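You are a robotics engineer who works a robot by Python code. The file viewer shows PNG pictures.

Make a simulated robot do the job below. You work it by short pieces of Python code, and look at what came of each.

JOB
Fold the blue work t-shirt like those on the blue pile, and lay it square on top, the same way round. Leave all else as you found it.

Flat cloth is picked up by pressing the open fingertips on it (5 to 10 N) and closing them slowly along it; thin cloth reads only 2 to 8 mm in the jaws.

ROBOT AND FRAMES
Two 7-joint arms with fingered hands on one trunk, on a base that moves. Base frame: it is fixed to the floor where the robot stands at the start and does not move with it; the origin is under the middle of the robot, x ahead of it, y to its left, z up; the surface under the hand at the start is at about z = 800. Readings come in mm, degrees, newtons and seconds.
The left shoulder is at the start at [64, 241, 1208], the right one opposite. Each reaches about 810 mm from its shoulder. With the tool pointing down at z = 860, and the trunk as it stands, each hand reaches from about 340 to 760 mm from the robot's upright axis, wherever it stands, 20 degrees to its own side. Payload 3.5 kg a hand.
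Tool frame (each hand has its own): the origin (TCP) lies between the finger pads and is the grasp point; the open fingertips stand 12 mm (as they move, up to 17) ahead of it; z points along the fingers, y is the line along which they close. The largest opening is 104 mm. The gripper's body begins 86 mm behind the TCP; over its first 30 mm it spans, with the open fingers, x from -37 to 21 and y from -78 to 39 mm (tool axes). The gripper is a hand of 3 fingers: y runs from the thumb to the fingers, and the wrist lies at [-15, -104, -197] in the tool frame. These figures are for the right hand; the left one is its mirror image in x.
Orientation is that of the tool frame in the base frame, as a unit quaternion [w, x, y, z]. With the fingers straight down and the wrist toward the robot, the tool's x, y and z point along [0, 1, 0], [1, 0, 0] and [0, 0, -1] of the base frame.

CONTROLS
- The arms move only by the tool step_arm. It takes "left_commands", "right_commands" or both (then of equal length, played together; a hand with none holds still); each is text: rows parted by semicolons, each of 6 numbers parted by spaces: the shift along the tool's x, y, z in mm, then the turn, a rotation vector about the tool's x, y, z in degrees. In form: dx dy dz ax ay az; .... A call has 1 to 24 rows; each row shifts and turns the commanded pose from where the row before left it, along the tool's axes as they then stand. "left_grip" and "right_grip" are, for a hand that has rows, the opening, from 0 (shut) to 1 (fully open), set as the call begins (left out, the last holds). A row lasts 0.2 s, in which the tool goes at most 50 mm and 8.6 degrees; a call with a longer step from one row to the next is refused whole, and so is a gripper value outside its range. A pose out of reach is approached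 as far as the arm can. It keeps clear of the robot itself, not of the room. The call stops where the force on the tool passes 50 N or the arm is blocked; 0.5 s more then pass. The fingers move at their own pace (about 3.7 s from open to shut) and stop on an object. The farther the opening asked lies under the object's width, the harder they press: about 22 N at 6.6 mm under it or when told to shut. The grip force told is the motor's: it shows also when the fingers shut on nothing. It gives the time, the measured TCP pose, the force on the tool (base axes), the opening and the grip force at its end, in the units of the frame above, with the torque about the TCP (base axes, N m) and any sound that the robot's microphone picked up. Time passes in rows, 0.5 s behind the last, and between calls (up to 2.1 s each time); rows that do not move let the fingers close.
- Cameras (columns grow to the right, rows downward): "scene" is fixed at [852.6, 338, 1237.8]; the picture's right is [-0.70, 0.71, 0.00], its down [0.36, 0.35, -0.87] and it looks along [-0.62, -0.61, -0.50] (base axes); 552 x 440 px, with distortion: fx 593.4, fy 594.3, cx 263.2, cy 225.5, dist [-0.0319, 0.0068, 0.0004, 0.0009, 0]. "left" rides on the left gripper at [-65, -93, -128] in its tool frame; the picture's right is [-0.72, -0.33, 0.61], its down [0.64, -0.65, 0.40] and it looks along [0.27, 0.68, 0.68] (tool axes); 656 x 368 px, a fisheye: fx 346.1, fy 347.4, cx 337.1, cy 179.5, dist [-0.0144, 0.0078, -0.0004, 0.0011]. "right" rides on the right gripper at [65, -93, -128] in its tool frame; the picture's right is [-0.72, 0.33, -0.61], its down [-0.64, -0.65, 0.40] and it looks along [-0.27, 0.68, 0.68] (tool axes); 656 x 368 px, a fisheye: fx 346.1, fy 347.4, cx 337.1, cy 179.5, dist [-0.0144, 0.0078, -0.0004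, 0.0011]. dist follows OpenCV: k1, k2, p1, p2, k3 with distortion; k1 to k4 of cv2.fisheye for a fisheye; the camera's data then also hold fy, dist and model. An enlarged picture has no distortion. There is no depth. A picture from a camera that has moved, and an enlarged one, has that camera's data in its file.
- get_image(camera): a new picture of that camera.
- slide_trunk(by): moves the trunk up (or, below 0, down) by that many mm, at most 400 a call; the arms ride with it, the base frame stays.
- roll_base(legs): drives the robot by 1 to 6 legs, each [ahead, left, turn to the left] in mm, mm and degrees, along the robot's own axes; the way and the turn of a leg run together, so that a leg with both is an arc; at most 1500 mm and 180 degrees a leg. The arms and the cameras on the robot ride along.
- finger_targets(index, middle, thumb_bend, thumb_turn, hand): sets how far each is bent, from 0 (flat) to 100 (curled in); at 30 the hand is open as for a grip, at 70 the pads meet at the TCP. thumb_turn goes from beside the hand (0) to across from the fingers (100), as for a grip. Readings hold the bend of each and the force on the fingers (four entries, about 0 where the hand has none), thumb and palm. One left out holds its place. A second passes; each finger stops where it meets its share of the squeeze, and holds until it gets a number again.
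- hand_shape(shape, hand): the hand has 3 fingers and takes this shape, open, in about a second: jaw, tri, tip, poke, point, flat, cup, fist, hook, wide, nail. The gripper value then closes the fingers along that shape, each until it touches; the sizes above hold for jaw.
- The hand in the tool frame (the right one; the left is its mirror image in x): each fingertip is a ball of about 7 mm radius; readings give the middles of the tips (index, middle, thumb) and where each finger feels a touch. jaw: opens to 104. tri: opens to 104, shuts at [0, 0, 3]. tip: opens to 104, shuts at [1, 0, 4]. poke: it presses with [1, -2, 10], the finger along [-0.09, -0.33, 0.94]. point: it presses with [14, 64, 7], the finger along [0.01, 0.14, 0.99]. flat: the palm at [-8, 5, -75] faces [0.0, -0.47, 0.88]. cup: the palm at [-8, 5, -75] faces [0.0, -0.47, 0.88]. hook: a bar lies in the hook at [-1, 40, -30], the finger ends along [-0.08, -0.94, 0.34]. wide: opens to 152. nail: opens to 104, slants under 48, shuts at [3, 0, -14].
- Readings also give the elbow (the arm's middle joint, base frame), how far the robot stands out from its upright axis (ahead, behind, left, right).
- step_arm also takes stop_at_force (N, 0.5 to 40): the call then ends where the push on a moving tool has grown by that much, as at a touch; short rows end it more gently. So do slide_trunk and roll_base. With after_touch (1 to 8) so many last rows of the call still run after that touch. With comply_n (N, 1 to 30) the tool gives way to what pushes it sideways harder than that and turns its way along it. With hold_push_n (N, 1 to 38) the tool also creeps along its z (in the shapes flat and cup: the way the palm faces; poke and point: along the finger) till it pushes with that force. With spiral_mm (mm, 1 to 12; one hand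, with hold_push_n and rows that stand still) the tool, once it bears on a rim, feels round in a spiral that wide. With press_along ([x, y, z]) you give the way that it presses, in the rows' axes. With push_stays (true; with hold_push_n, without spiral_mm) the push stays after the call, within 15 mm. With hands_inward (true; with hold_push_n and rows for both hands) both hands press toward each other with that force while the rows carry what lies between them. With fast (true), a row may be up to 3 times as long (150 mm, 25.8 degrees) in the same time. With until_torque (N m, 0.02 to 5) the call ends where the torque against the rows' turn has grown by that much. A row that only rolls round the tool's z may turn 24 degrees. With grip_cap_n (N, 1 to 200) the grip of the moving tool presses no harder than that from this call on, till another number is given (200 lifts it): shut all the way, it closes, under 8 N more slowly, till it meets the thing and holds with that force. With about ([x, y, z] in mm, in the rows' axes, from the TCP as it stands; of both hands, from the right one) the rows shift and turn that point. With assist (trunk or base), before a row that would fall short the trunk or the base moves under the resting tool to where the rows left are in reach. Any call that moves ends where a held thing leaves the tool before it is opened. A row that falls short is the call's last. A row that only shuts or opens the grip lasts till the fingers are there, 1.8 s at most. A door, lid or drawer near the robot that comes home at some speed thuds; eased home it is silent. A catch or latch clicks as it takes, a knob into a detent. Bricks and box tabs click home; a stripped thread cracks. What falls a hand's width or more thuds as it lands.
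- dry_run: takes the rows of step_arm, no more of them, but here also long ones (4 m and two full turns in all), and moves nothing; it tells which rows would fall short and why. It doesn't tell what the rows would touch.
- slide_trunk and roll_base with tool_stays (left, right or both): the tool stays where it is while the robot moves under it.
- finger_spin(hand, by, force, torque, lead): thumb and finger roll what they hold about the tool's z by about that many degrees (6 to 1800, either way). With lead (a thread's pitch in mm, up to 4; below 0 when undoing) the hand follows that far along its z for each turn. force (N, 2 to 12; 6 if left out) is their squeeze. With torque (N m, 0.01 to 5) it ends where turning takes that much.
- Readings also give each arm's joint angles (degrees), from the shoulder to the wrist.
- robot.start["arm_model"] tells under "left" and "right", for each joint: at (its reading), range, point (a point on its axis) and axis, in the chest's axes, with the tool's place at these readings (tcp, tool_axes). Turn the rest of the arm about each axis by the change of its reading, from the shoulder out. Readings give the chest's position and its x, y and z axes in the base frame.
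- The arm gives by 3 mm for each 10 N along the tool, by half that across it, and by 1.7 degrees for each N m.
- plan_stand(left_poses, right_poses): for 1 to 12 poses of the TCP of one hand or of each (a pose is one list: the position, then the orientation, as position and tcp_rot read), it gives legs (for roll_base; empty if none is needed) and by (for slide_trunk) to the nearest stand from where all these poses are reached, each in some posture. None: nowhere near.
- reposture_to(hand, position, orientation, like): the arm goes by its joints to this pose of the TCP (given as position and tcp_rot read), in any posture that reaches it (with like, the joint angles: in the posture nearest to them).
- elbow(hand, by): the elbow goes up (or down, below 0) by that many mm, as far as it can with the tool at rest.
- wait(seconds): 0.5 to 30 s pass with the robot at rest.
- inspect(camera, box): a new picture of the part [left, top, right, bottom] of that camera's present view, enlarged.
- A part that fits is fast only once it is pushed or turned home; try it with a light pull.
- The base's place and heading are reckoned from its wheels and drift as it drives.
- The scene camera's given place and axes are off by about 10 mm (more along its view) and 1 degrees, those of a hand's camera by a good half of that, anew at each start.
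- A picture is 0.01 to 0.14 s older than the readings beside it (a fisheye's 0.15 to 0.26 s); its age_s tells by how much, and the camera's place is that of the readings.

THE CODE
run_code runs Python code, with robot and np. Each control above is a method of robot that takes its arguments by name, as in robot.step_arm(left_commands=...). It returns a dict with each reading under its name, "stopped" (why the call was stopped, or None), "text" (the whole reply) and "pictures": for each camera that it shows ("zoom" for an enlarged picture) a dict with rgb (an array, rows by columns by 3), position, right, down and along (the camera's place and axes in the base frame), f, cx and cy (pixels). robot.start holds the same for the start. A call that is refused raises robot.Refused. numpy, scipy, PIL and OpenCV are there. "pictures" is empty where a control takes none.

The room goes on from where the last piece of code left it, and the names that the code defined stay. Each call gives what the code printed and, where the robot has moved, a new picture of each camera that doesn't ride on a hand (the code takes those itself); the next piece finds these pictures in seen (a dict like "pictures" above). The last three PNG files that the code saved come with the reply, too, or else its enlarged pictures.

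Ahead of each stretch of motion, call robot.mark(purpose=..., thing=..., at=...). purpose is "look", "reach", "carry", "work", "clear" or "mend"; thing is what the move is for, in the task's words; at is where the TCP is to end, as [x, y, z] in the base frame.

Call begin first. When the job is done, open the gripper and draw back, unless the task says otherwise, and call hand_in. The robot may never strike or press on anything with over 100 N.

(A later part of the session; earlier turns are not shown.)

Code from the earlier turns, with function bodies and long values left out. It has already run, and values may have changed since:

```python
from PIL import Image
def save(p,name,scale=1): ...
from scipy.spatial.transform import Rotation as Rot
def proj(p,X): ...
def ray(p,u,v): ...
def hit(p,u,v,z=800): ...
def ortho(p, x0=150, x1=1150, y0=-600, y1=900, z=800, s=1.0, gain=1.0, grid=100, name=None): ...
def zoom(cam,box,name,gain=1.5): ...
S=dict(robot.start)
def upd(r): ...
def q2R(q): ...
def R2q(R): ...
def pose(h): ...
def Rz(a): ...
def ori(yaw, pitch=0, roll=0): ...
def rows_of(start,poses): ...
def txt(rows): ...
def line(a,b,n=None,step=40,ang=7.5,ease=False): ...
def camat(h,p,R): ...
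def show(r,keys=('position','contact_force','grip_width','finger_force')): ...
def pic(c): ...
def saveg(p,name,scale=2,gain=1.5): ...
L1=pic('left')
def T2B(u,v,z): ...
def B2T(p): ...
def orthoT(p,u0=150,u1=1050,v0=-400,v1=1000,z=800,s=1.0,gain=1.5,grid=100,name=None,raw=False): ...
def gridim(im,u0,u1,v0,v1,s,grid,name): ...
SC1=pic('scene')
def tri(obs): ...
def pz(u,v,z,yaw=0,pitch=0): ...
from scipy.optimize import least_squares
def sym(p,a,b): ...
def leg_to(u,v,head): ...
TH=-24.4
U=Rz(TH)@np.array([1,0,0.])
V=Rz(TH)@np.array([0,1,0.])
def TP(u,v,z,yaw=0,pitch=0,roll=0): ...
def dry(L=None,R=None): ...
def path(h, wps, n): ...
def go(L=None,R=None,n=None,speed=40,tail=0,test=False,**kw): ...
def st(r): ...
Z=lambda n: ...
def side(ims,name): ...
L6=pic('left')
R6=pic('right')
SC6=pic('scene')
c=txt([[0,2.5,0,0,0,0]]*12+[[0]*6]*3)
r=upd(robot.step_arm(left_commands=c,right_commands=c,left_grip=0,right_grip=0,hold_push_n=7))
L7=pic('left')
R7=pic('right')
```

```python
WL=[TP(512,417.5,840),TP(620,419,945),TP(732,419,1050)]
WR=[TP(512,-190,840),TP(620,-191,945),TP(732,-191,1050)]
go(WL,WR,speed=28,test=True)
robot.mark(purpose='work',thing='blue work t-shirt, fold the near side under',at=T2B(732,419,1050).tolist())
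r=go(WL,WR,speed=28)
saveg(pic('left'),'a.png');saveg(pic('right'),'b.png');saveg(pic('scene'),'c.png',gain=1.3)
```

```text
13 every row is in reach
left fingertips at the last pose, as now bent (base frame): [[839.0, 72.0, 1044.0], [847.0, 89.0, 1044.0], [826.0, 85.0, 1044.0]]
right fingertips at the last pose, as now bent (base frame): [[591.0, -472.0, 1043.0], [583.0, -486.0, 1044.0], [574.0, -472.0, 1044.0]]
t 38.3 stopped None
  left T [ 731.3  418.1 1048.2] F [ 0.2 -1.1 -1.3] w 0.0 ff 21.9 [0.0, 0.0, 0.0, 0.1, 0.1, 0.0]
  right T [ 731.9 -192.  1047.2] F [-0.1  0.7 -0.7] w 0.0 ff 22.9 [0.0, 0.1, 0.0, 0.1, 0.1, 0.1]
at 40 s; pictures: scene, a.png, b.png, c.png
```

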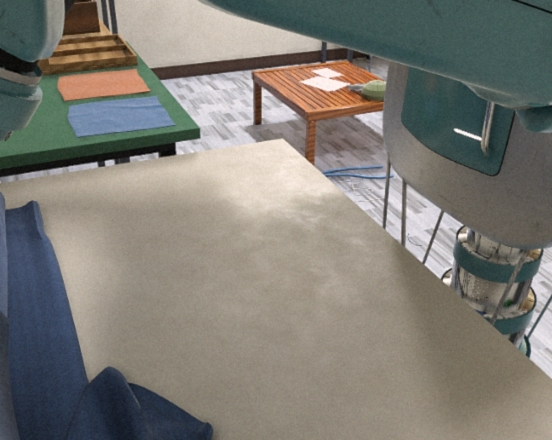

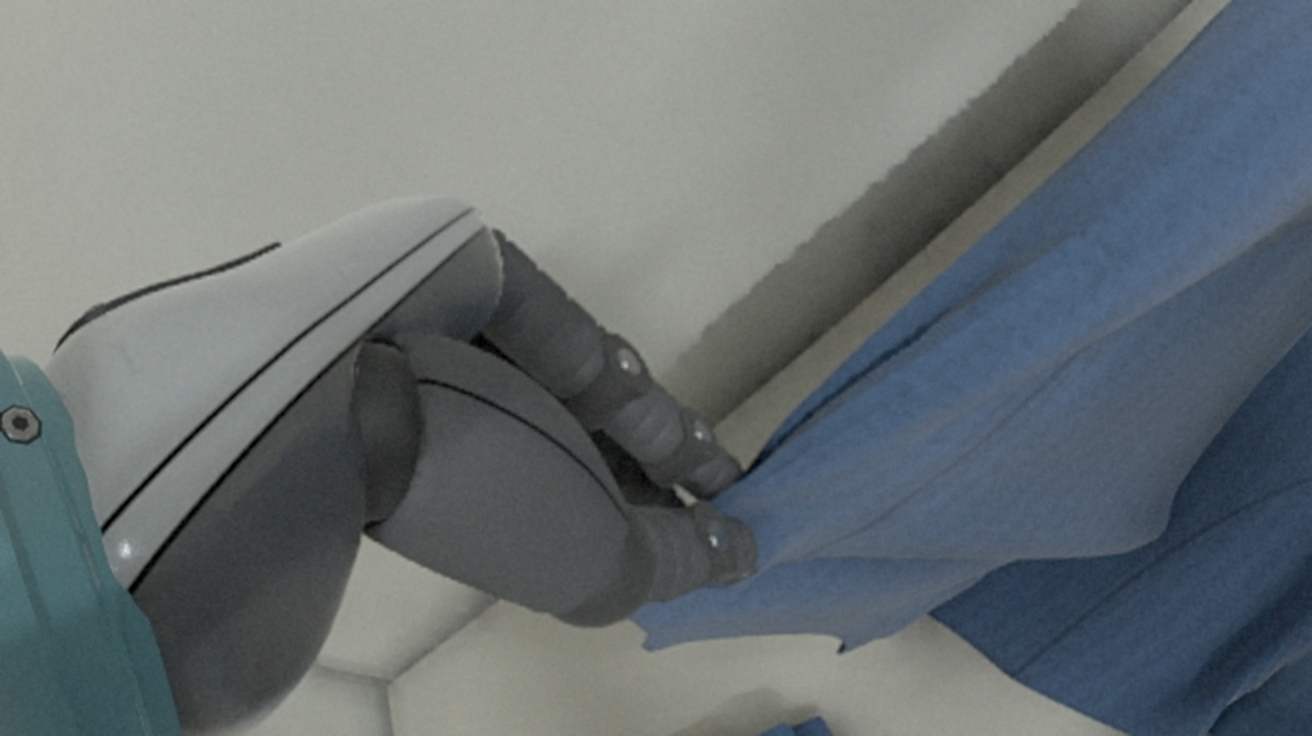

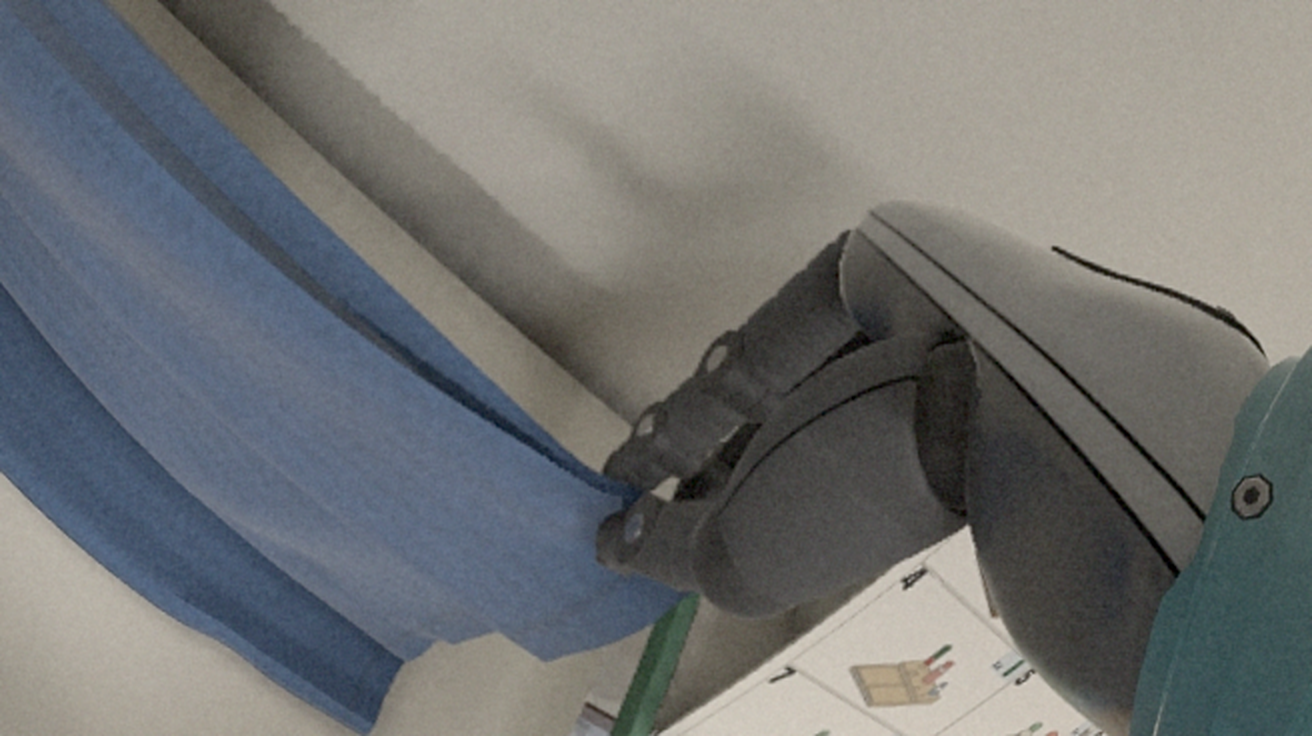

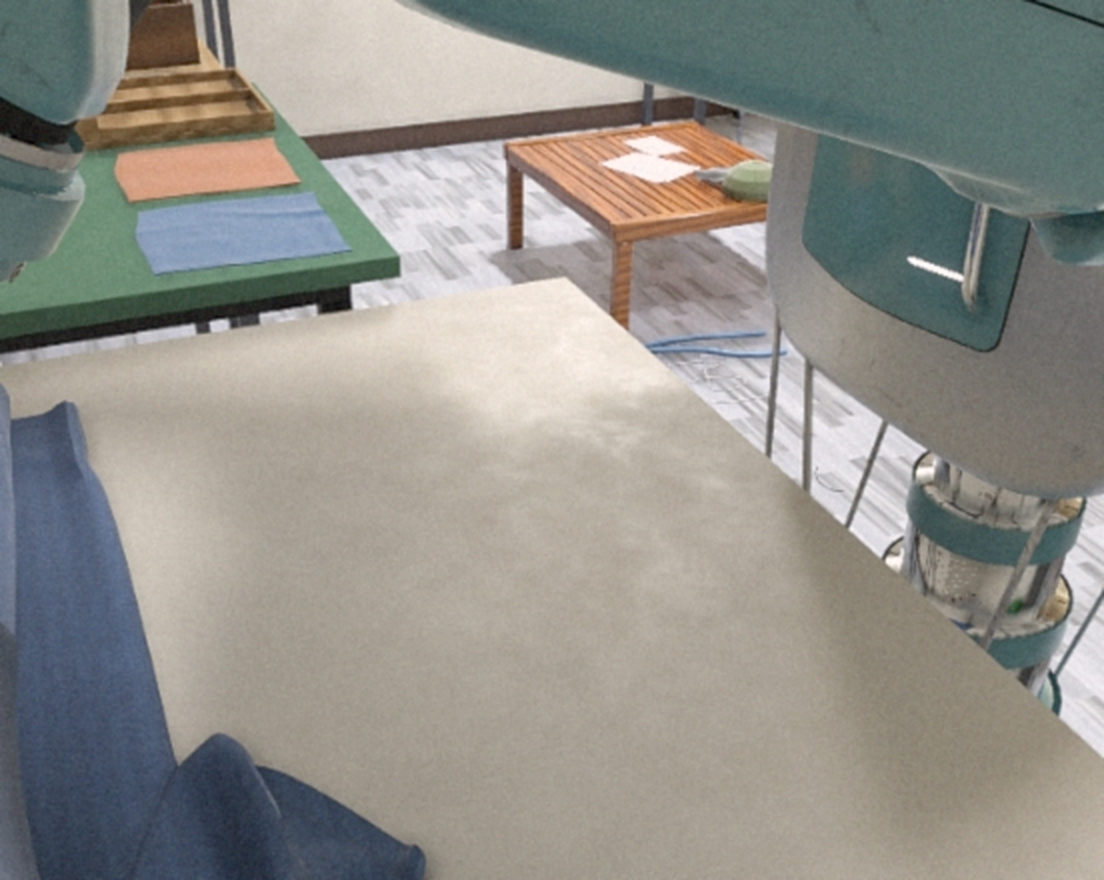

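```python
za=zoom('scene',[0,280,240,440],'a.png',1.5)
zb=zoom('left',[356,68,656,368],'b.png',1.8)
L8=pic('left');SC8=pic('scene');R8=pic('right')
side([orthoT(SC8,400,800,-300,450,s=1.3,grid=50),orthoT(L8,400,800,100,550,s=1.3,grid=50)],'c.png')
for z in [800,820,850,880]: print(z,B2T(hit(L8,583,266,z)).round(0))
```

```text
800 [694. 308. 800.]
820 [691. 310. 820.]
850 [686. 314. 850.]
880 [682. 318. 880.]
at 40 s; pictures: a.png, b.png, c.png
```

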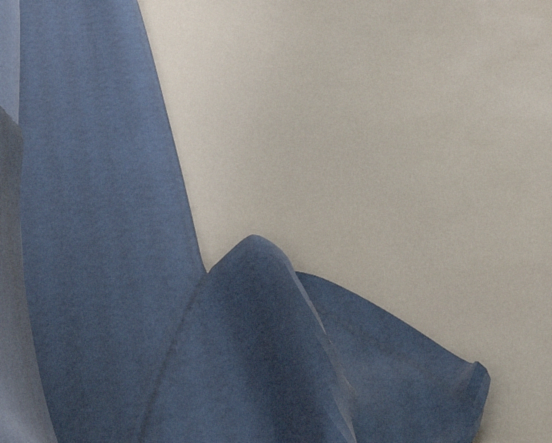

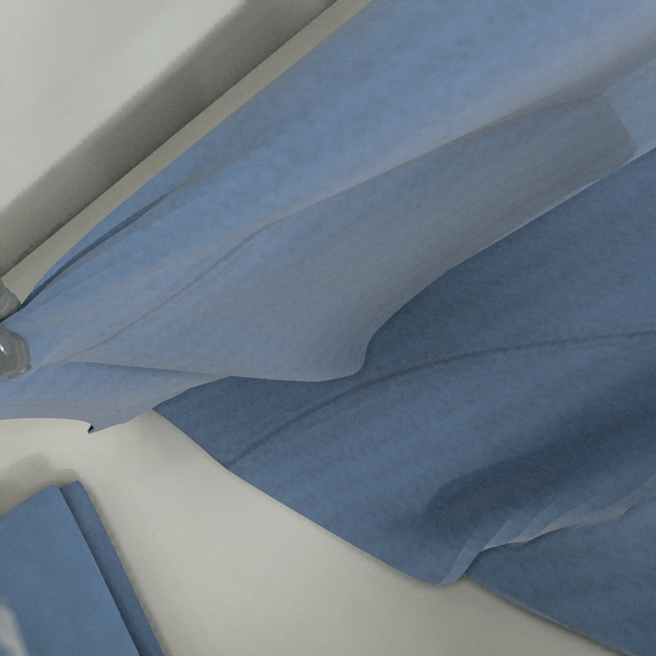

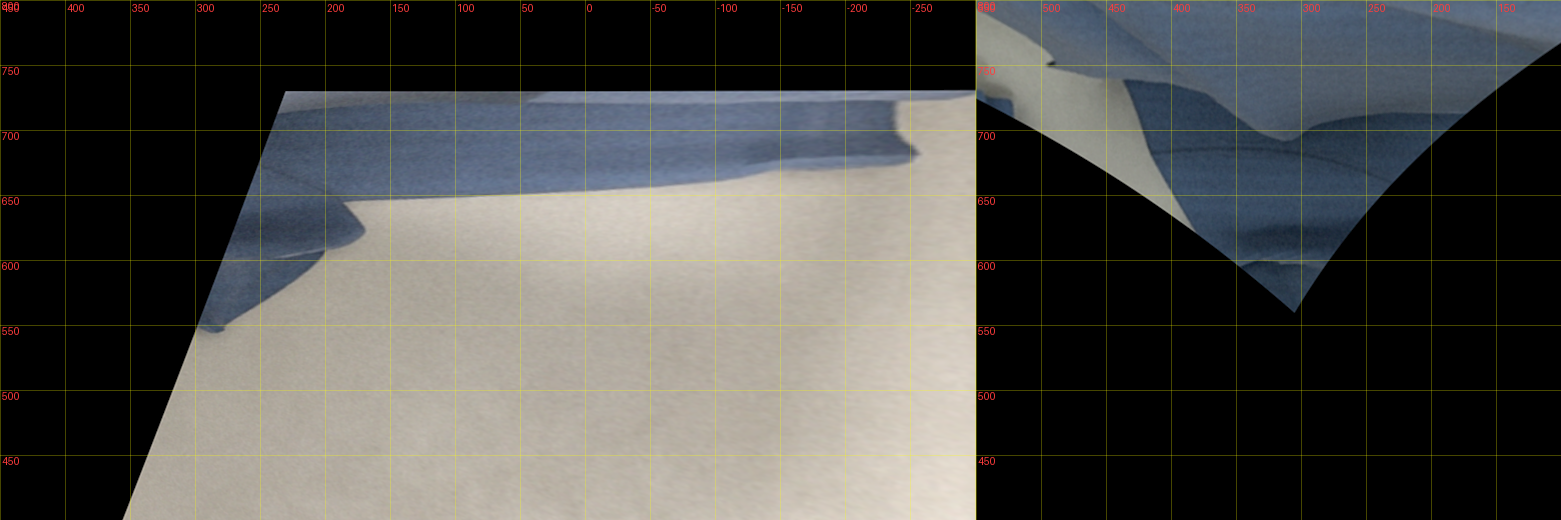

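```python
prof=[(748,1070),(715,1040),(670,977),(615,903),(560,852),(503,824)]
WL=[TP(u,419,z) for u,z in prof]; WR=[TP(u,-192,z) for u,z in prof]
go(WL,WR,speed=20,test=True)
robot.mark(purpose='work',thing='blue work t-shirt, fold the near side under',at=T2B(503,419,824).tolist())
r=go(WL,WR,speed=20)
L9=pic('left');R9=pic('right');SC9=pic('scene')
saveg(L9,'a.png');saveg(R9,'b.png')
side([orthoT(L9,400,850,150,600,z=808,s=1.6,grid=50),orthoT(R9,400,850,-300,150,z=808,s=1.6,grid=50)],'c.png')
```

```text
21 every row is in reach
left fingertips at the last pose, as now bent (base frame): [[631.0, 168.0, 820.0], [638.0, 184.0, 820.0], [619.0, 180.0, 821.0]]
right fingertips at the last pose, as now bent (base frame): [[382.0, -377.0, 821.0], [372.0, -394.0, 822.0], [365.0, -377.0, 822.0]]
t 44.2 stopped None
  left T [502.1 419.4 825.1] F [ 0.5 -1.  -0.1] w 0.0 ff 22.0 [0.1, 0.0, 0.1, 0.0, 0.0, 0.0]
  right T [ 502.4 -191.9  825.2] F [ 0.5  0.7 -0.2] w 0.0 ff 22.3 [0.1, 0.0, 0.1, 0.0, 0.1, 0.0]
at 44 s; pictures: scene, a.png, b.png, c.png
```

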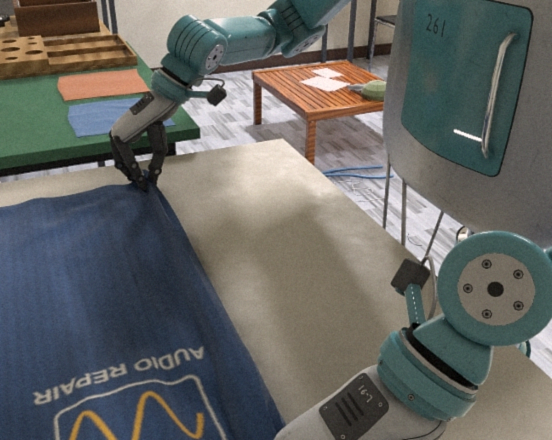

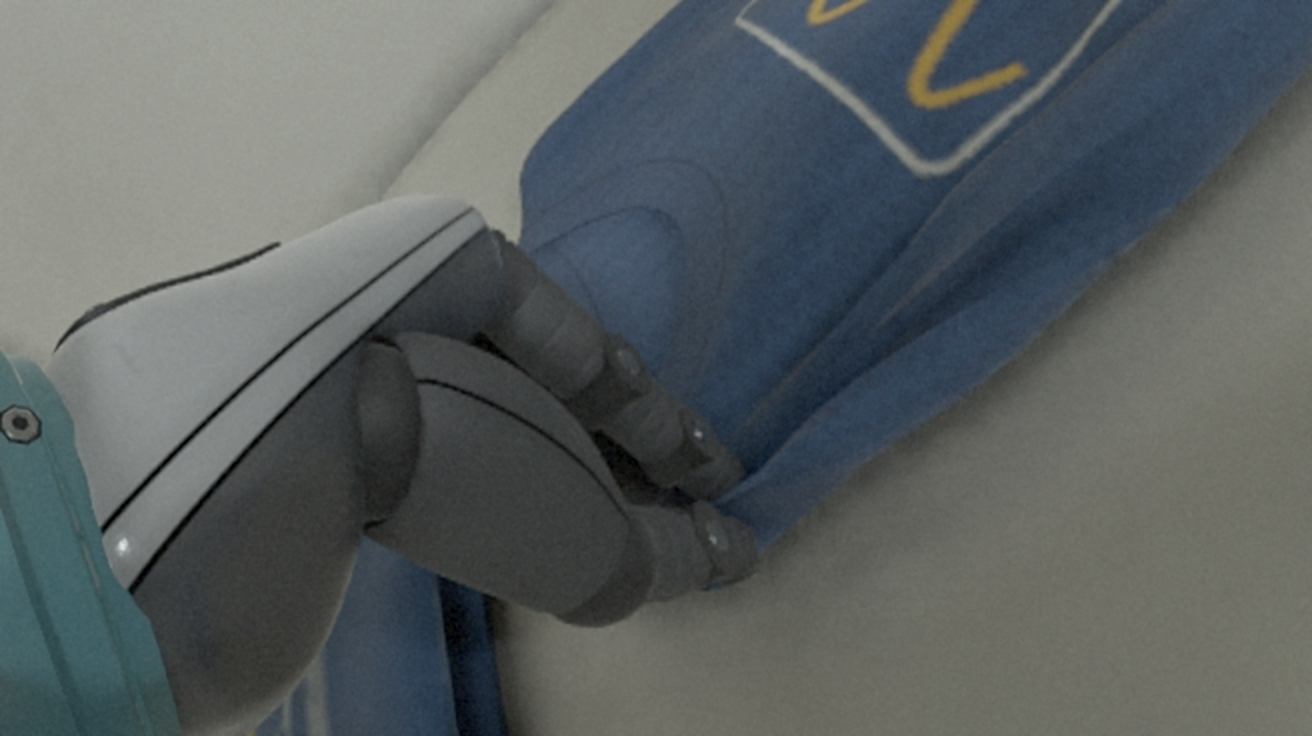

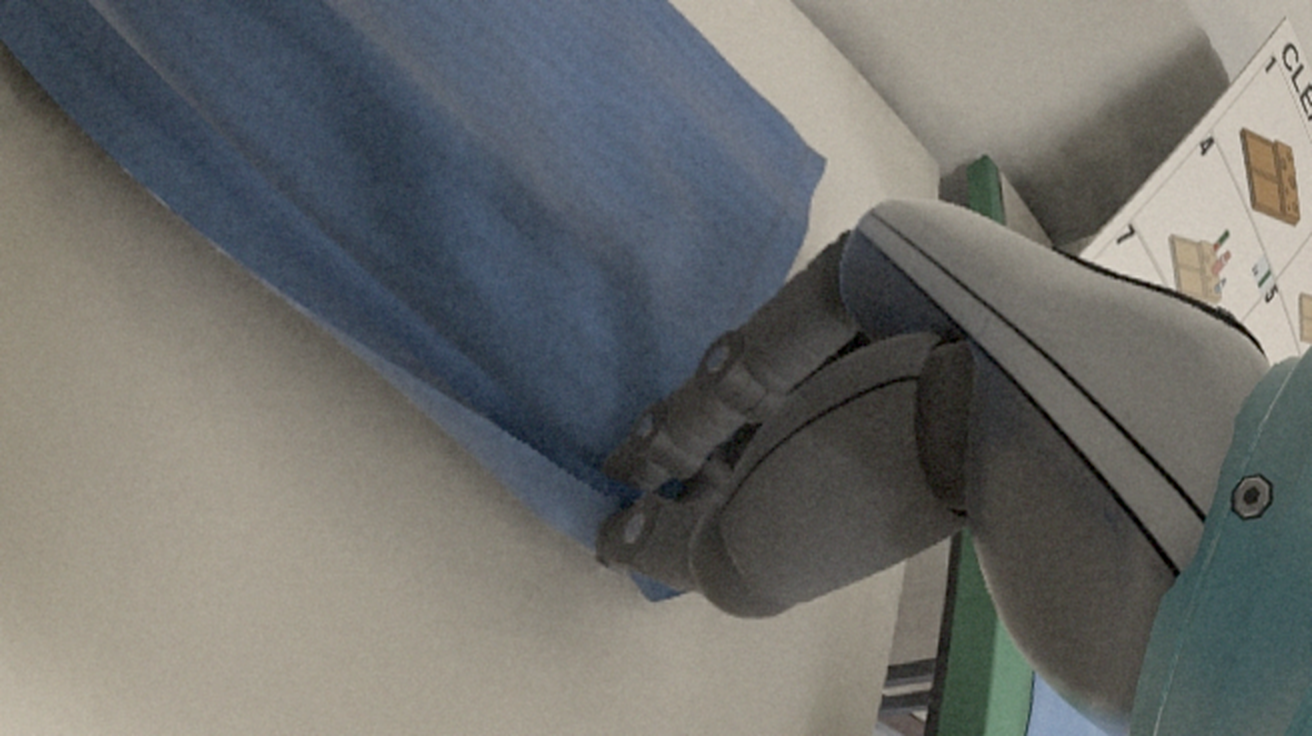

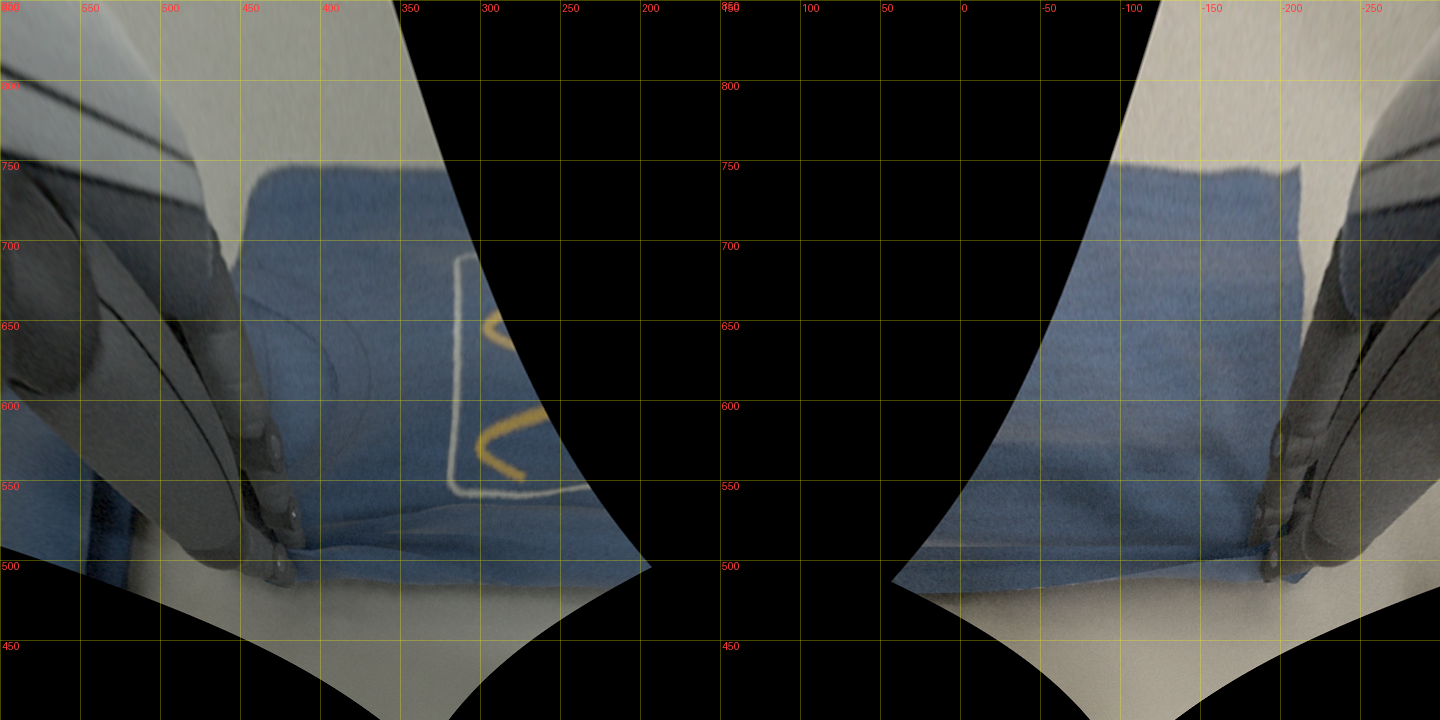

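```python
robot.mark(purpose='clear',thing='blue work t-shirt',at=T2B(488,419,828).tolist())
c=txt([[0,-3,0,0,0,0]]*3+[[0,-1,-0.5,0,0,0]]*5)
r=upd(robot.step_arm(left_commands=c,right_commands=c,left_grip=0.6,right_grip=0.6)); st(r)
L10=pic('left');R10=pic('right');SC10=pic('scene')
saveg(L10,'a.png');saveg(R10,'b.png')
side([orthoT(L10,400,850,150,600,z=808,s=1.6,grid=50),orthoT(R10,400,850,-300,150,z=808,s=1.6,grid=50)],'c.png')
```

```text
t 46.6 stopped None
  left T [488.1 419.4 827. ] F [ 0.5  0.  -0.4] w 62.0 ff 0.1 [0.0, 0.0, 0.0, 0.0, 0.1, 0.0]
  right T [ 488.3 -191.8  827.5] F [ 0.   0.  -0.8] w 62.8 ff 0.0 [0.0, 0.0, 0.1, 0.0, 0.0, 0.0]
at 47 s; pictures: scene, a.png, b.png, c.png
```

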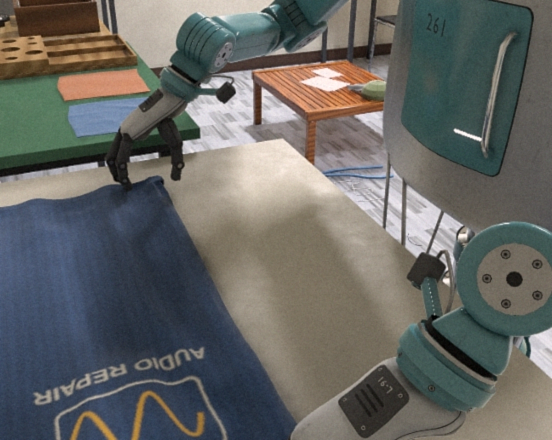

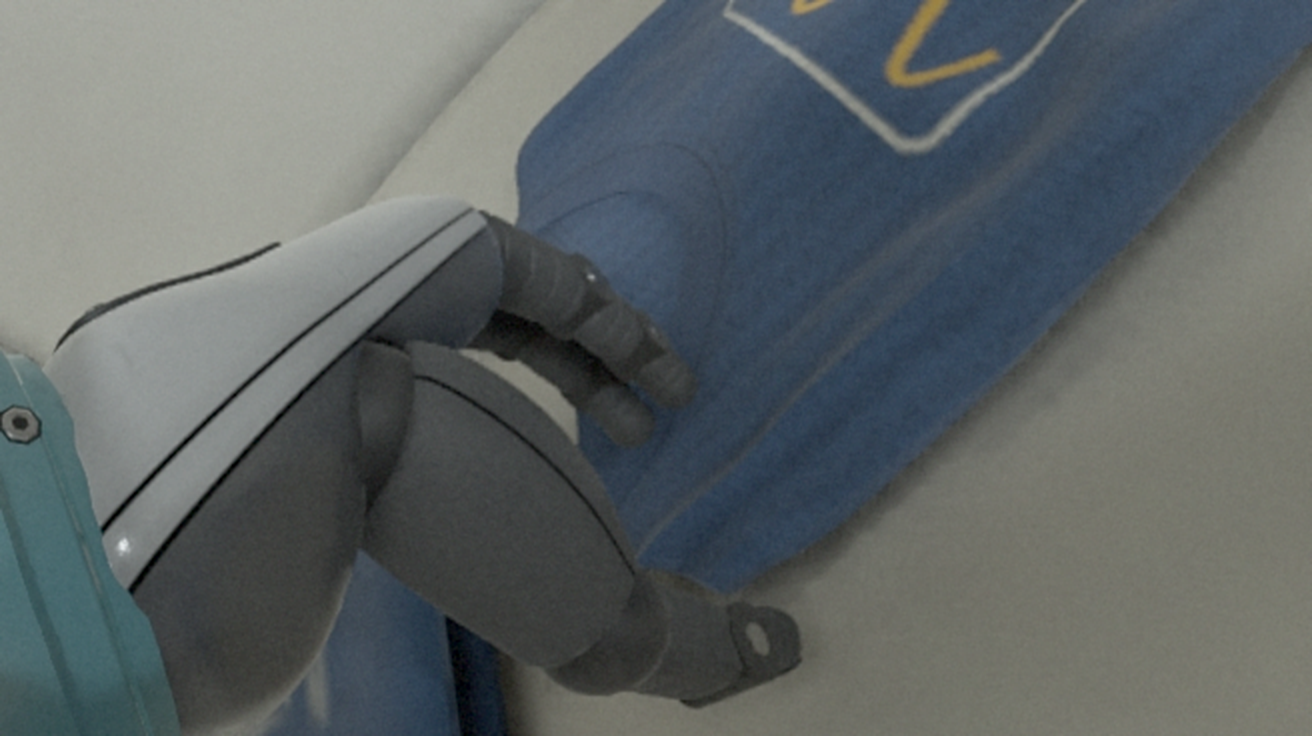

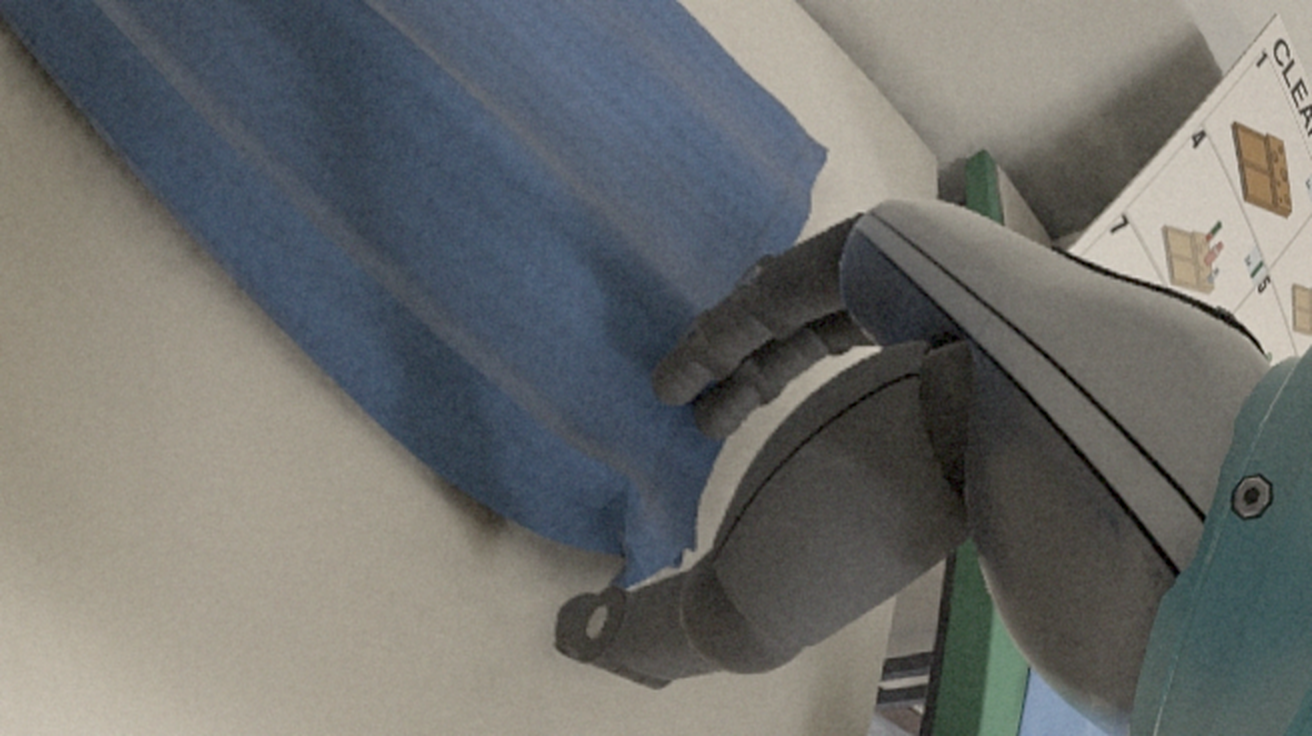

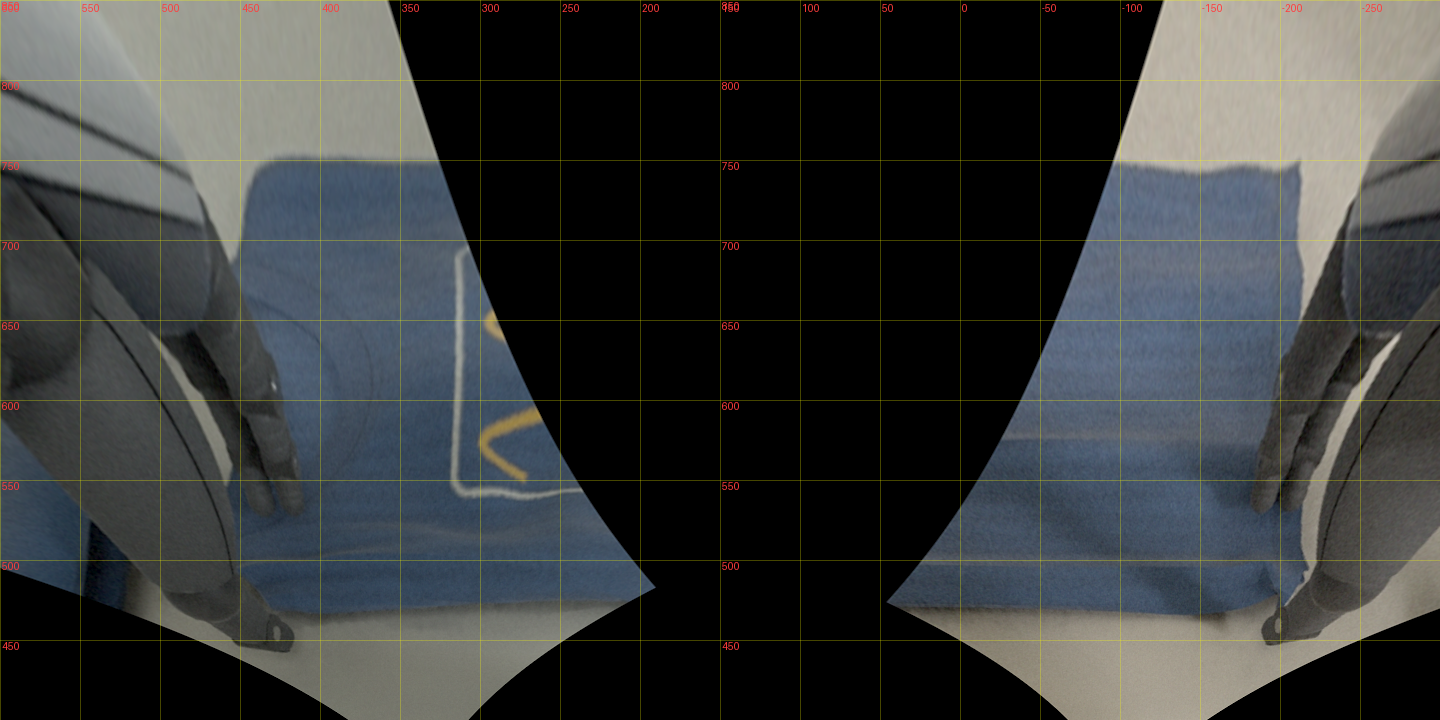

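```python
AM=robot.start['arm_model']
def fk(h,q):
    m=AM[h]; T=np.eye(4); pts=[]
    for i in range(7):
        a=np.array(m['axis'][i]);p=np.array(m['point'][i]);pts.append((T@np.r_[p,1])[:3])
        Rr=Rot.from_rotvec(a/np.linalg.norm(a)*np.radians(q[i]-m['at'][i])).as_matrix()
        M=np.eye(4);M[:3,:3]=Rr;M[:3,3]=p-Rr@p;T=T@M
    return (T@np.r_[m['tcp'],1])[:3],T[:3,:3]@np.array(m['tool_axes']).T,np.array(pts)
Rbow=np.array(robot.start['chest axes']).T
def chest(u,v,head,dz=0):
    Rb=Rz(TH+head); return T2B(u,v,0)+Rb@np.array([41.5,-2,1210+dz]),Rb@Rbow
def ik(h,tp,ch,q0,w=0.02):
    cp,cR=ch; p=cR.T@(tp[0]-cp);R=cR.T@tp[1]; rg=np.array(AM[h]['range'])
    def f(q):
        a,b,_=fk(h,q); return np.r_[a-p,4*np.degrees(Rot.from_matrix(b@R.T).as_rotvec()),w*(q-q0)]
    s=least_squares(f,np.clip(q0,rg[:,0]+4,rg[:,1]-4),bounds=(rg[:,0]+3,rg[:,1]-3))
    a,b,pts=fk(h,s.x); return s.x,np.linalg.norm(s.fun[:6]),np.array([B2T(cp+cR@x) for x in pts])
ch=chest(*B2T(S['robot x, y, heading'][:2]+[0])[:2],S['robot x, y, heading'][2]-TH)
print(ch[0],S['chest position'])
for h in ['left','right']:
    a,b,_=fk(h,np.array(S[h+'_joint angles'])); print(ch[0]+ch[1]@a,S[h+'_position'],S[h+'_joint angles'])
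def Rax(a,deg): return Rot.from_rotvec(np.array(a)*np.radians(deg)).as_matrix()
def HP(u,v,z,yaw,roll,pitch):
    # roll: fingers slant toward +u ; pitch: fingers slant toward +v (turn about the fold line)
    return (T2B(u,v,z),Rax(U,pitch)@Rax(V,-roll)@ori(TH+yaw))
print(B2T(HP(0,0,0,90,25,0)[1][:,2]),B2T(HP(0,0,0,90,0,25)[1][:,2]))
def trial(head,vb,roll,ub=32,ptop=40,verbose=True,rl=None):
    ch=chest(ub,vb,head); out=[]
    for h,u,yaw,ro in (('left',517,-90,roll if rl is None else rl),('right',677,90,roll)):
        q=np.array(S[h+'_joint angles'])
        for (v,z,pt,du) in [(524,815,0,10),(552,850,0,-5),(690,1010,ptop/2,-5),(850,1190,ptop,-5)]:
            q,e,pts=ik(h,HP(u+du,v,z,yaw,ro,pt),ch,q)
            d=np.linalg.norm(pts[5]-pts[1]); out.append((round(e),round(d)))
            if verbose: print(h,v,z,'err',round(e,1),'d',round(d),q.round(0),'elbow',pts[3].round(0),'wrist',pts[5].round(0))
    return out
for head in [10,18,26]:
    for vb in [480,540]:
        for roll in [20,30]:
            print(head,vb,roll,trial(head,vb,roll,verbose=False))
```

```text
[ 100.90020726   49.09934756 1210.        ] [102.6, 49.8, 1209.7]
[616.2673076  179.79400875 827.43832971] [617.8, 180.3, 827.0] [39.8, 69.0, -59.5, 114.8, 31.8, -52.4, 57.8]
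[ 363.70135711 -377.74989658  827.99625303] [365.5, -376.4, 827.5] [18.8, 49.5, -30.3, 118.2, 23.7, -69.6, 43.9]
[ 4.22618262e-01  2.14203959e-17 -9.06307787e-01] [-1.93584023e-17  4.22618262e-01 -9.06307787e-01]
10 480 20 [(0, 478), (0, 446), (0, 408), (0, 460), (0, 564), (0, 548), (0, 559), (40, 581)]
10 480 30 [(0, 456), (0, 422), (0, 376), (0, 429), (0, 540), (0, 524), (0, 535), (26, 579)]
10 540 20 [(0, 494), (0, 459), (0, 413), (0, 453), (0, 549), (0, 530), (0, 532), (8, 583)]
10 540 30 [(0, 472), (0, 436), (0, 380), (0, 420), (0, 525), (0, 505), (0, 506), (0, 570)]
18 480 20 [(0, 509), (0, 478), (0, 442), (0, 490), (0, 532), (0, 515), (0, 525), (9, 583)]
18 480 30 [(0, 486), (0, 453), (0, 410), (0, 459), (0, 509), (0, 491), (0, 501), (0, 574)]
18 540 20 [(0, 524), (0, 490), (0, 447), (0, 484), (0, 518), (0, 498), (0, 498), (0, 558)]
18 540 30 [(0, 501), (0, 466), (0, 414), (0, 451), (0, 494), (0, 473), (0, 472), (0, 536)]
26 480 20 [(0, 539), (0, 509), (0, 477), (0, 522), (0, 502), (0, 484), (0, 490), (0, 560)]
26 480 30 [(0, 515), (0, 483), (0, 444), (0, 491), (0, 479), (0, 460), (0, 466), (0, 540)]
26 540 20 [(0, 553), (0, 520), (0, 480), (0, 515), (0, 489), (0, 467), (0, 464), (0, 523)]
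26 540 30 [(0, 529), (0, 495), (0, 447), (0, 483), (0, 466), (0, 443), (0, 438), (0, 501)]
at 47 s; pictures: none, as the robot has not moved
```

```python
zc=zoom('scene',[100,150,220,240],'a.png',1.5)
side([Image.fromarray(SC1['rgb'][120:380,330:552]).resize((666,780),Image.LANCZOS),Image.fromarray(SC8['rgb'][120:380,330:552]).resize((666,780),Image.LANCZOS)],'b.png')
orthoT(SC10,400,800,-300,450,z=808,s=1.6,grid=50,name='c.png');
```

```text
at 47 s; pictures: a.png, b.png, c.png
```

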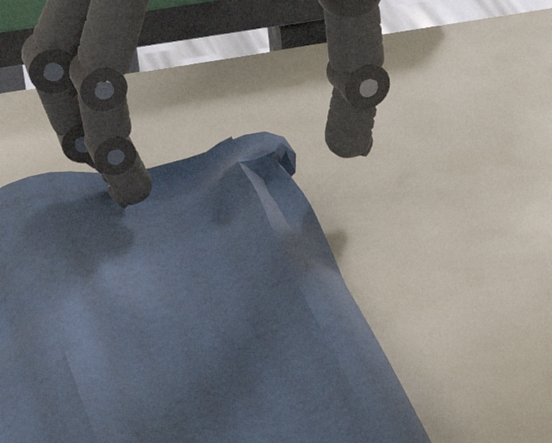

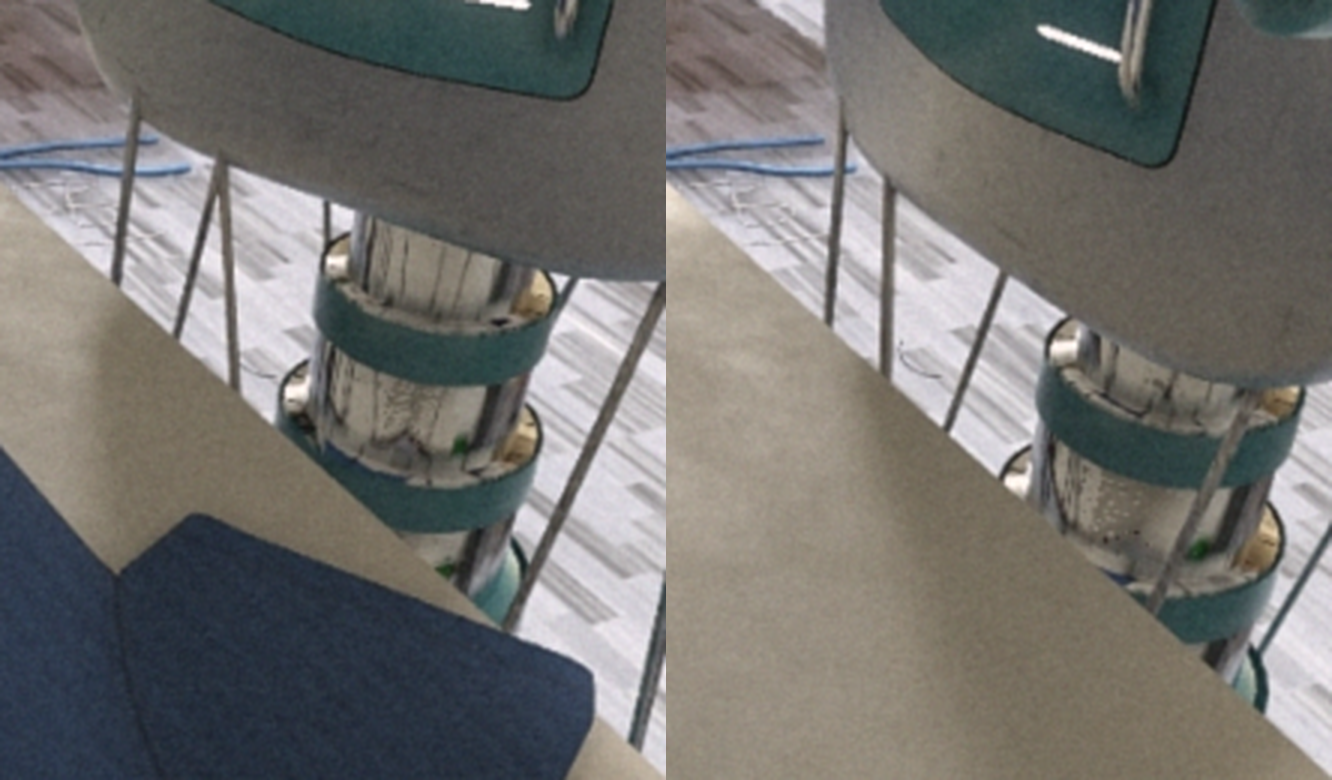

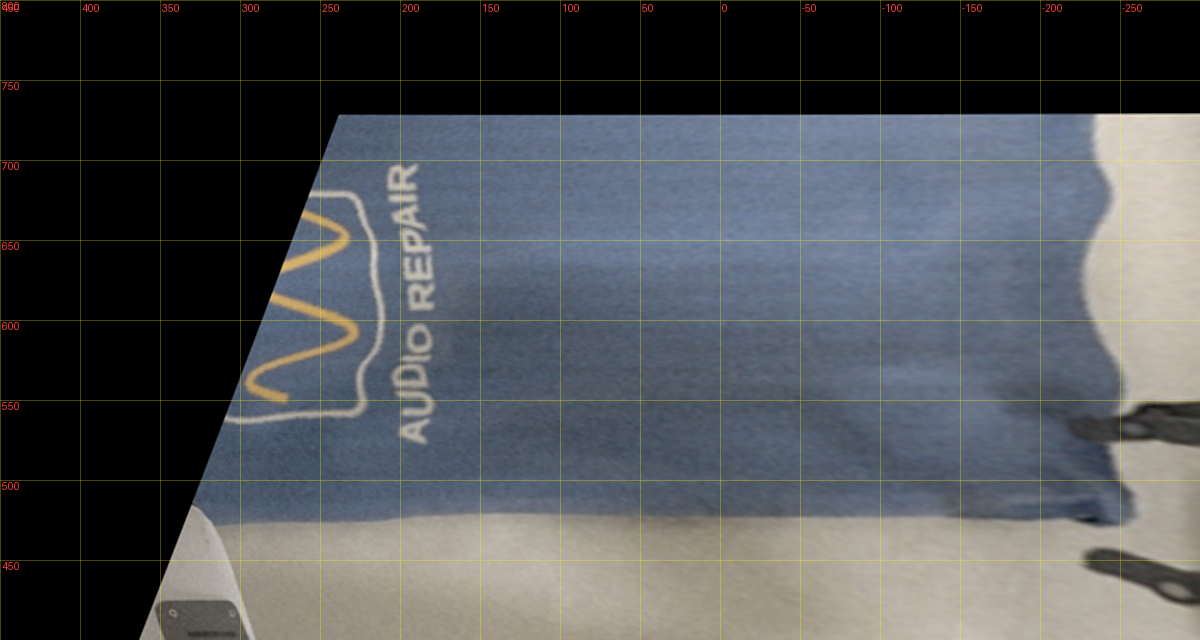

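```python
def torobot(p,x,y,h):
    c=dict(p);R=Rz(-h);c['position']=R@(p['position']-np.array([x,y,0]))
    for k in ['right','down','along']: c[k]=R@p[k]
    return c
c1=torobot(SC1,3.6,2.2,0.2);c2=torobot(SC8,63.9,68,-24.3)
f1=lambda a,b:(330+a/3,120+b/3); f2=lambda a,b:(330+(a-666)/3,120+b/3)
def strut(l1,l2,z=790):
    A=[];b=[]
    for c,l in ((c1,l1),(c2,l2)):
        n=np.cross(ray(c,*l[0]),ray(c,*l[1]));A.append(n[:2]);b.append(n@c['position']-n[2]*z)
    return np.linalg.solve(A,b).round(0)
for z in [850,790,740]:
  print(z,strut([f1(137,100),f1(116,280)],[f2(842,125),f2(829,320)],z),strut([f1(222,165),f1(235,385)],[f2(888,180),f2(885,375)],z),strut([f1(219,170),f1(178,332)],[f2(1003,275),f2(950,425)],z),strut([f1(660,290),f1(510,628)],[f2(1250,400),f2(1155,610)],z))
trial(24,500,25)
orthoT(L1,-200,700,600,1300,s=0.8,name='a.png');
```

```text
850 [ 132. -130.] [145. -66.] [ -35. -164.] [101. 127.]
790 [ 126. -135.] [146. -53.] [ -24. -166.] [106. 121.]
740 [ 120. -140.] [147. -42.] [ -16. -168.] [110. 115.]
left 524 815 err 0.1 d 523 [ 59.  -5. -74.  64.  67. -48. -66.] elbow [ 231.  791. 1029.] wrist [ 457.  628. 1000.]
left 552 850 err 0.0 d 491 [ 61.   2. -73.  77.  66. -53. -60.] elbow [ 223.  831. 1034.] wrist [ 442.  656. 1035.]
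left 690 1010 err 0.0 d 452 [ 83.  14. -69.  90.  73. -80. -55.] elbow [ 240.  903. 1143.] wrist [ 442.  725. 1220.]
left 850 1190 err 0.0 d 495 [ 106.   19.  -65.   75.   80. -102.  -75.] elbow [ 226.  926. 1264.] wrist [ 442.  811. 1399.]
right 524 815 err 0.0 d 492 [ 44.  34. -39.  76.  60. -49. -57.] elbow [ 408.  234. 1013.] wrist [ 617.  419. 1000.]
right 552 850 err 0.0 d 472 [ 46.  33. -40.  83.  55. -55. -48.] elbow [ 414.  241. 1017.] wrist [ 602.  447. 1035.]
right 690 1010 err 0.0 d 476 [ 59.  20. -36.  82.  56. -55. -38.] elbow [ 443.  321. 1048.] wrist [ 602.  528. 1148.]
right 850 1190 err 0.0 d 545 [ 81.  -3. -32.  53.  57. -41. -38.] elbow [ 445.  451. 1149.] wrist [ 602.  651. 1265.]
at 47 s; pictures: a.png
```

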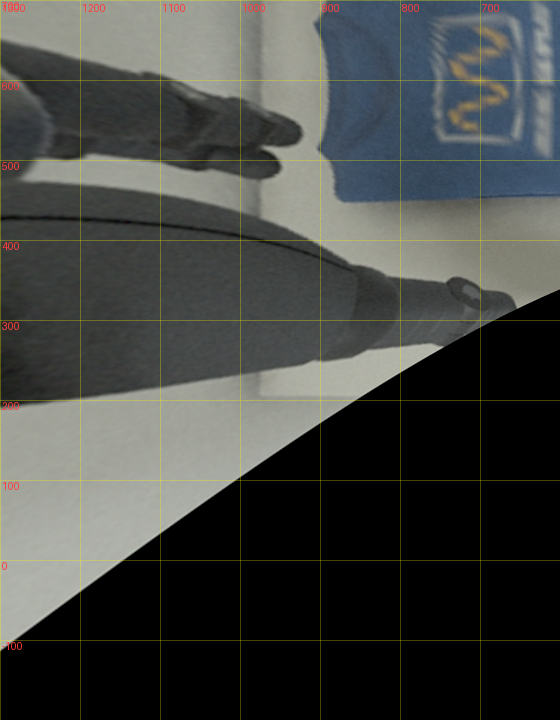

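```python
def geo(head,ub,vb,rl,rr,vt=865,ptL=45,ptR=48,ul=517,ur=672,dz=0):
    cp,cR=chest(ub,vb,head,dz); res={}
    for h,u,yaw,ro,pt in (('left',ul,-90,rl,ptL),('right',ur,90,rr,ptR)):
        m=1 if h=='left' else -1
        sh=B2T(cp+cR@np.array([20,m*240.5,0])); o=[]
        for (v,z,p,du) in [(535,815,0,12),(552,850,0,-3),(700,1020,pt/2,-3),(vt,1185,pt,-3)]:
            P_,R_=HP(u+du,v,z,yaw,ro,p); w=B2T(P_+R_@np.array([15*m,-104,-197])); d=np.linalg.norm(w-sh)
            a=(303**2-280**2+d*d)/(2*d); off=np.sqrt(max(303**2-a*a,0)); n=(w-sh)/d
            o.append((round(d),round(sh[1]+a*n[1]+off*np.sqrt(1-n[1]**2))))
        res[h]=o
    return res
for head in [22,28,34]:
    ub=200-(126*np.cos(np.radians(head))+135*np.sin(np.radians(head)))-24
    for vb in [450,480,510]:
        for rl,rr in [(25,30),(32,35)]:
            g=geo(head,ub,vb,rl,rr); print(head,round(ub),vb,rl,rr,'L',g['left'],'R',[x[0] for x in g['right']])
```

```text
22 9 450 25 30 L [(529, 787), (500, 823), (470, 883), (515, 887)] R [524, 505, 518, 596]
22 9 450 32 35 L [(513, 803), (484, 836), (448, 899), (494, 908)] R [515, 495, 508, 589]
22 9 480 25 30 L [(533, 796), (504, 834), (469, 898), (509, 908)] R [515, 493, 502, 575]
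22 9 480 32 35 L [(517, 812), (487, 847), (446, 914), (488, 929)] R [505, 483, 492, 568]
22 9 510 25 30 L [(538, 803), (509, 842), (470, 911), (505, 927)] R [507, 484, 487, 556]
22 9 510 32 35 L [(523, 820), (492, 855), (447, 927), (483, 948)] R [497, 474, 477, 548]
28 1 450 25 30 L [(558, 747), (531, 792), (503, 856), (546, 851)] R [508, 487, 498, 575]
28 1 450 32 35 L [(542, 770), (513, 809), (481, 875), (525, 878)] R [499, 477, 488, 568]
28 1 480 25 30 L [(562, 755), (533, 803), (501, 871), (540, 874)] R [499, 477, 482, 555]
28 1 480 32 35 L [(546, 779), (516, 820), (479, 890), (519, 900)] R [489, 467, 472, 547]
28 1 510 25 30 L [(567, 759), (538, 811), (502, 885), (536, 894)] R [491, 468, 468, 535]
28 1 510 32 35 L [(551, 785), (521, 829), (479, 904), (514, 920)] R [482, 458, 457, 527]
34 -4 450 25 30 L [(586, 660), (559, 751), (533, 822), (575, 794)] R [491, 469, 477, 553]
34 -4 450 32 35 L [(569, 723), (541, 777), (511, 846), (554, 839)] R [482, 459, 467, 546]
34 -4 480 25 30 L [(589, 674), (561, 762), (531, 839), (569, 824)] R [483, 459, 462, 532]
34 -4 480 32 35 L [(572, 730), (543, 788), (509, 863), (548, 864)] R [473, 450, 452, 525]
34 -4 510 25 30 L [(593, 689), (565, 769), (532, 853), (565, 848)] R [476, 452, 448, 513]
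34 -4 510 32 35 L [(576, 731), (547, 796), (509, 877), (543, 885)] R [467, 442, 438, 505]
at 47 s; pictures: none, as the robot has not moved
```

```python
def rel(tp,ub,vb,head):
    # the pose that the hand must have now, to be at tp once the base stands at (ub,vb,head)
    x,y,h=S['robot x, y, heading']; Rr=Rz(h-(TH+head))
    return (np.array([x,y,0])+Rr@(tp[0]-T2B(ub,vb,0)),Rr@tp[1])
HEAD=28;RO=29
def tilt(tp,deg): return (tp[0],tp[1]@Rot.from_euler('x',-deg,degrees=True).as_matrix())
def LP(u,v,z,p=0): return tilt(HP(u,v,z,-90,RO,p),2)
def RP(u,v,z,p=0): return tilt(HP(u,v,z,90,RO,p),2)
b1=(2,58,HEAD);b2=(2,480,HEAD)
Lw=[rel(LP(531,113,900),*b1),rel(LP(531,113,812),*b1),rel(LP(520,700,1020,22),*b2),rel(LP(515,860,1185,45),*b2),rel(LP(515,700,1020,22),*b2),rel(LP(515,547,850,5),*b2)]
Rw=[rel(RP(691,113,900),*b1),rel(RP(691,113,812),*b1),rel(RP(680,710,1020,22),*b2),rel(RP(675,868,1185,45),*b2),rel(RP(675,710,1020,22),*b2),rel(RP(675,557,850,5),*b2)]
print([B2T(x[0]).round(0) for x in Lw],[B2T(x[0]).round(0) for x in Rw])
dry([TP(488,419,880)]+Lw,[TP(488,-192,880)]+Rw)
```

```text
[array([ 523., -111.,  900.]), array([ 523., -111.,  812.]), array([ 591.,   40., 1020.]), array([ 661.,  184., 1185.]), array([ 586.,   43., 1020.]), array([515., -93., 850.])] [array([ 665., -185.,  900.]), array([ 665., -185.,  812.]), array([ 737.,  -26., 1020.]), array([ 806.,  116., 1185.]), array([ 732.,  -23., 1020.]), array([ 661., -159.,  850.])]
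every row is in reach
left fingertips at the last pose, as now bent (base frame): [[397.0, -316.0, 841.0], [406.0, -328.0, 849.0], [462.0, -274.0, 849.0]]
right fingertips at the last pose, as now bent (base frame): [[564.0, -392.0, 848.0], [573.0, -404.0, 857.0], [507.0, -443.0, 843.0]]
at 47 s; pictures: scene
```

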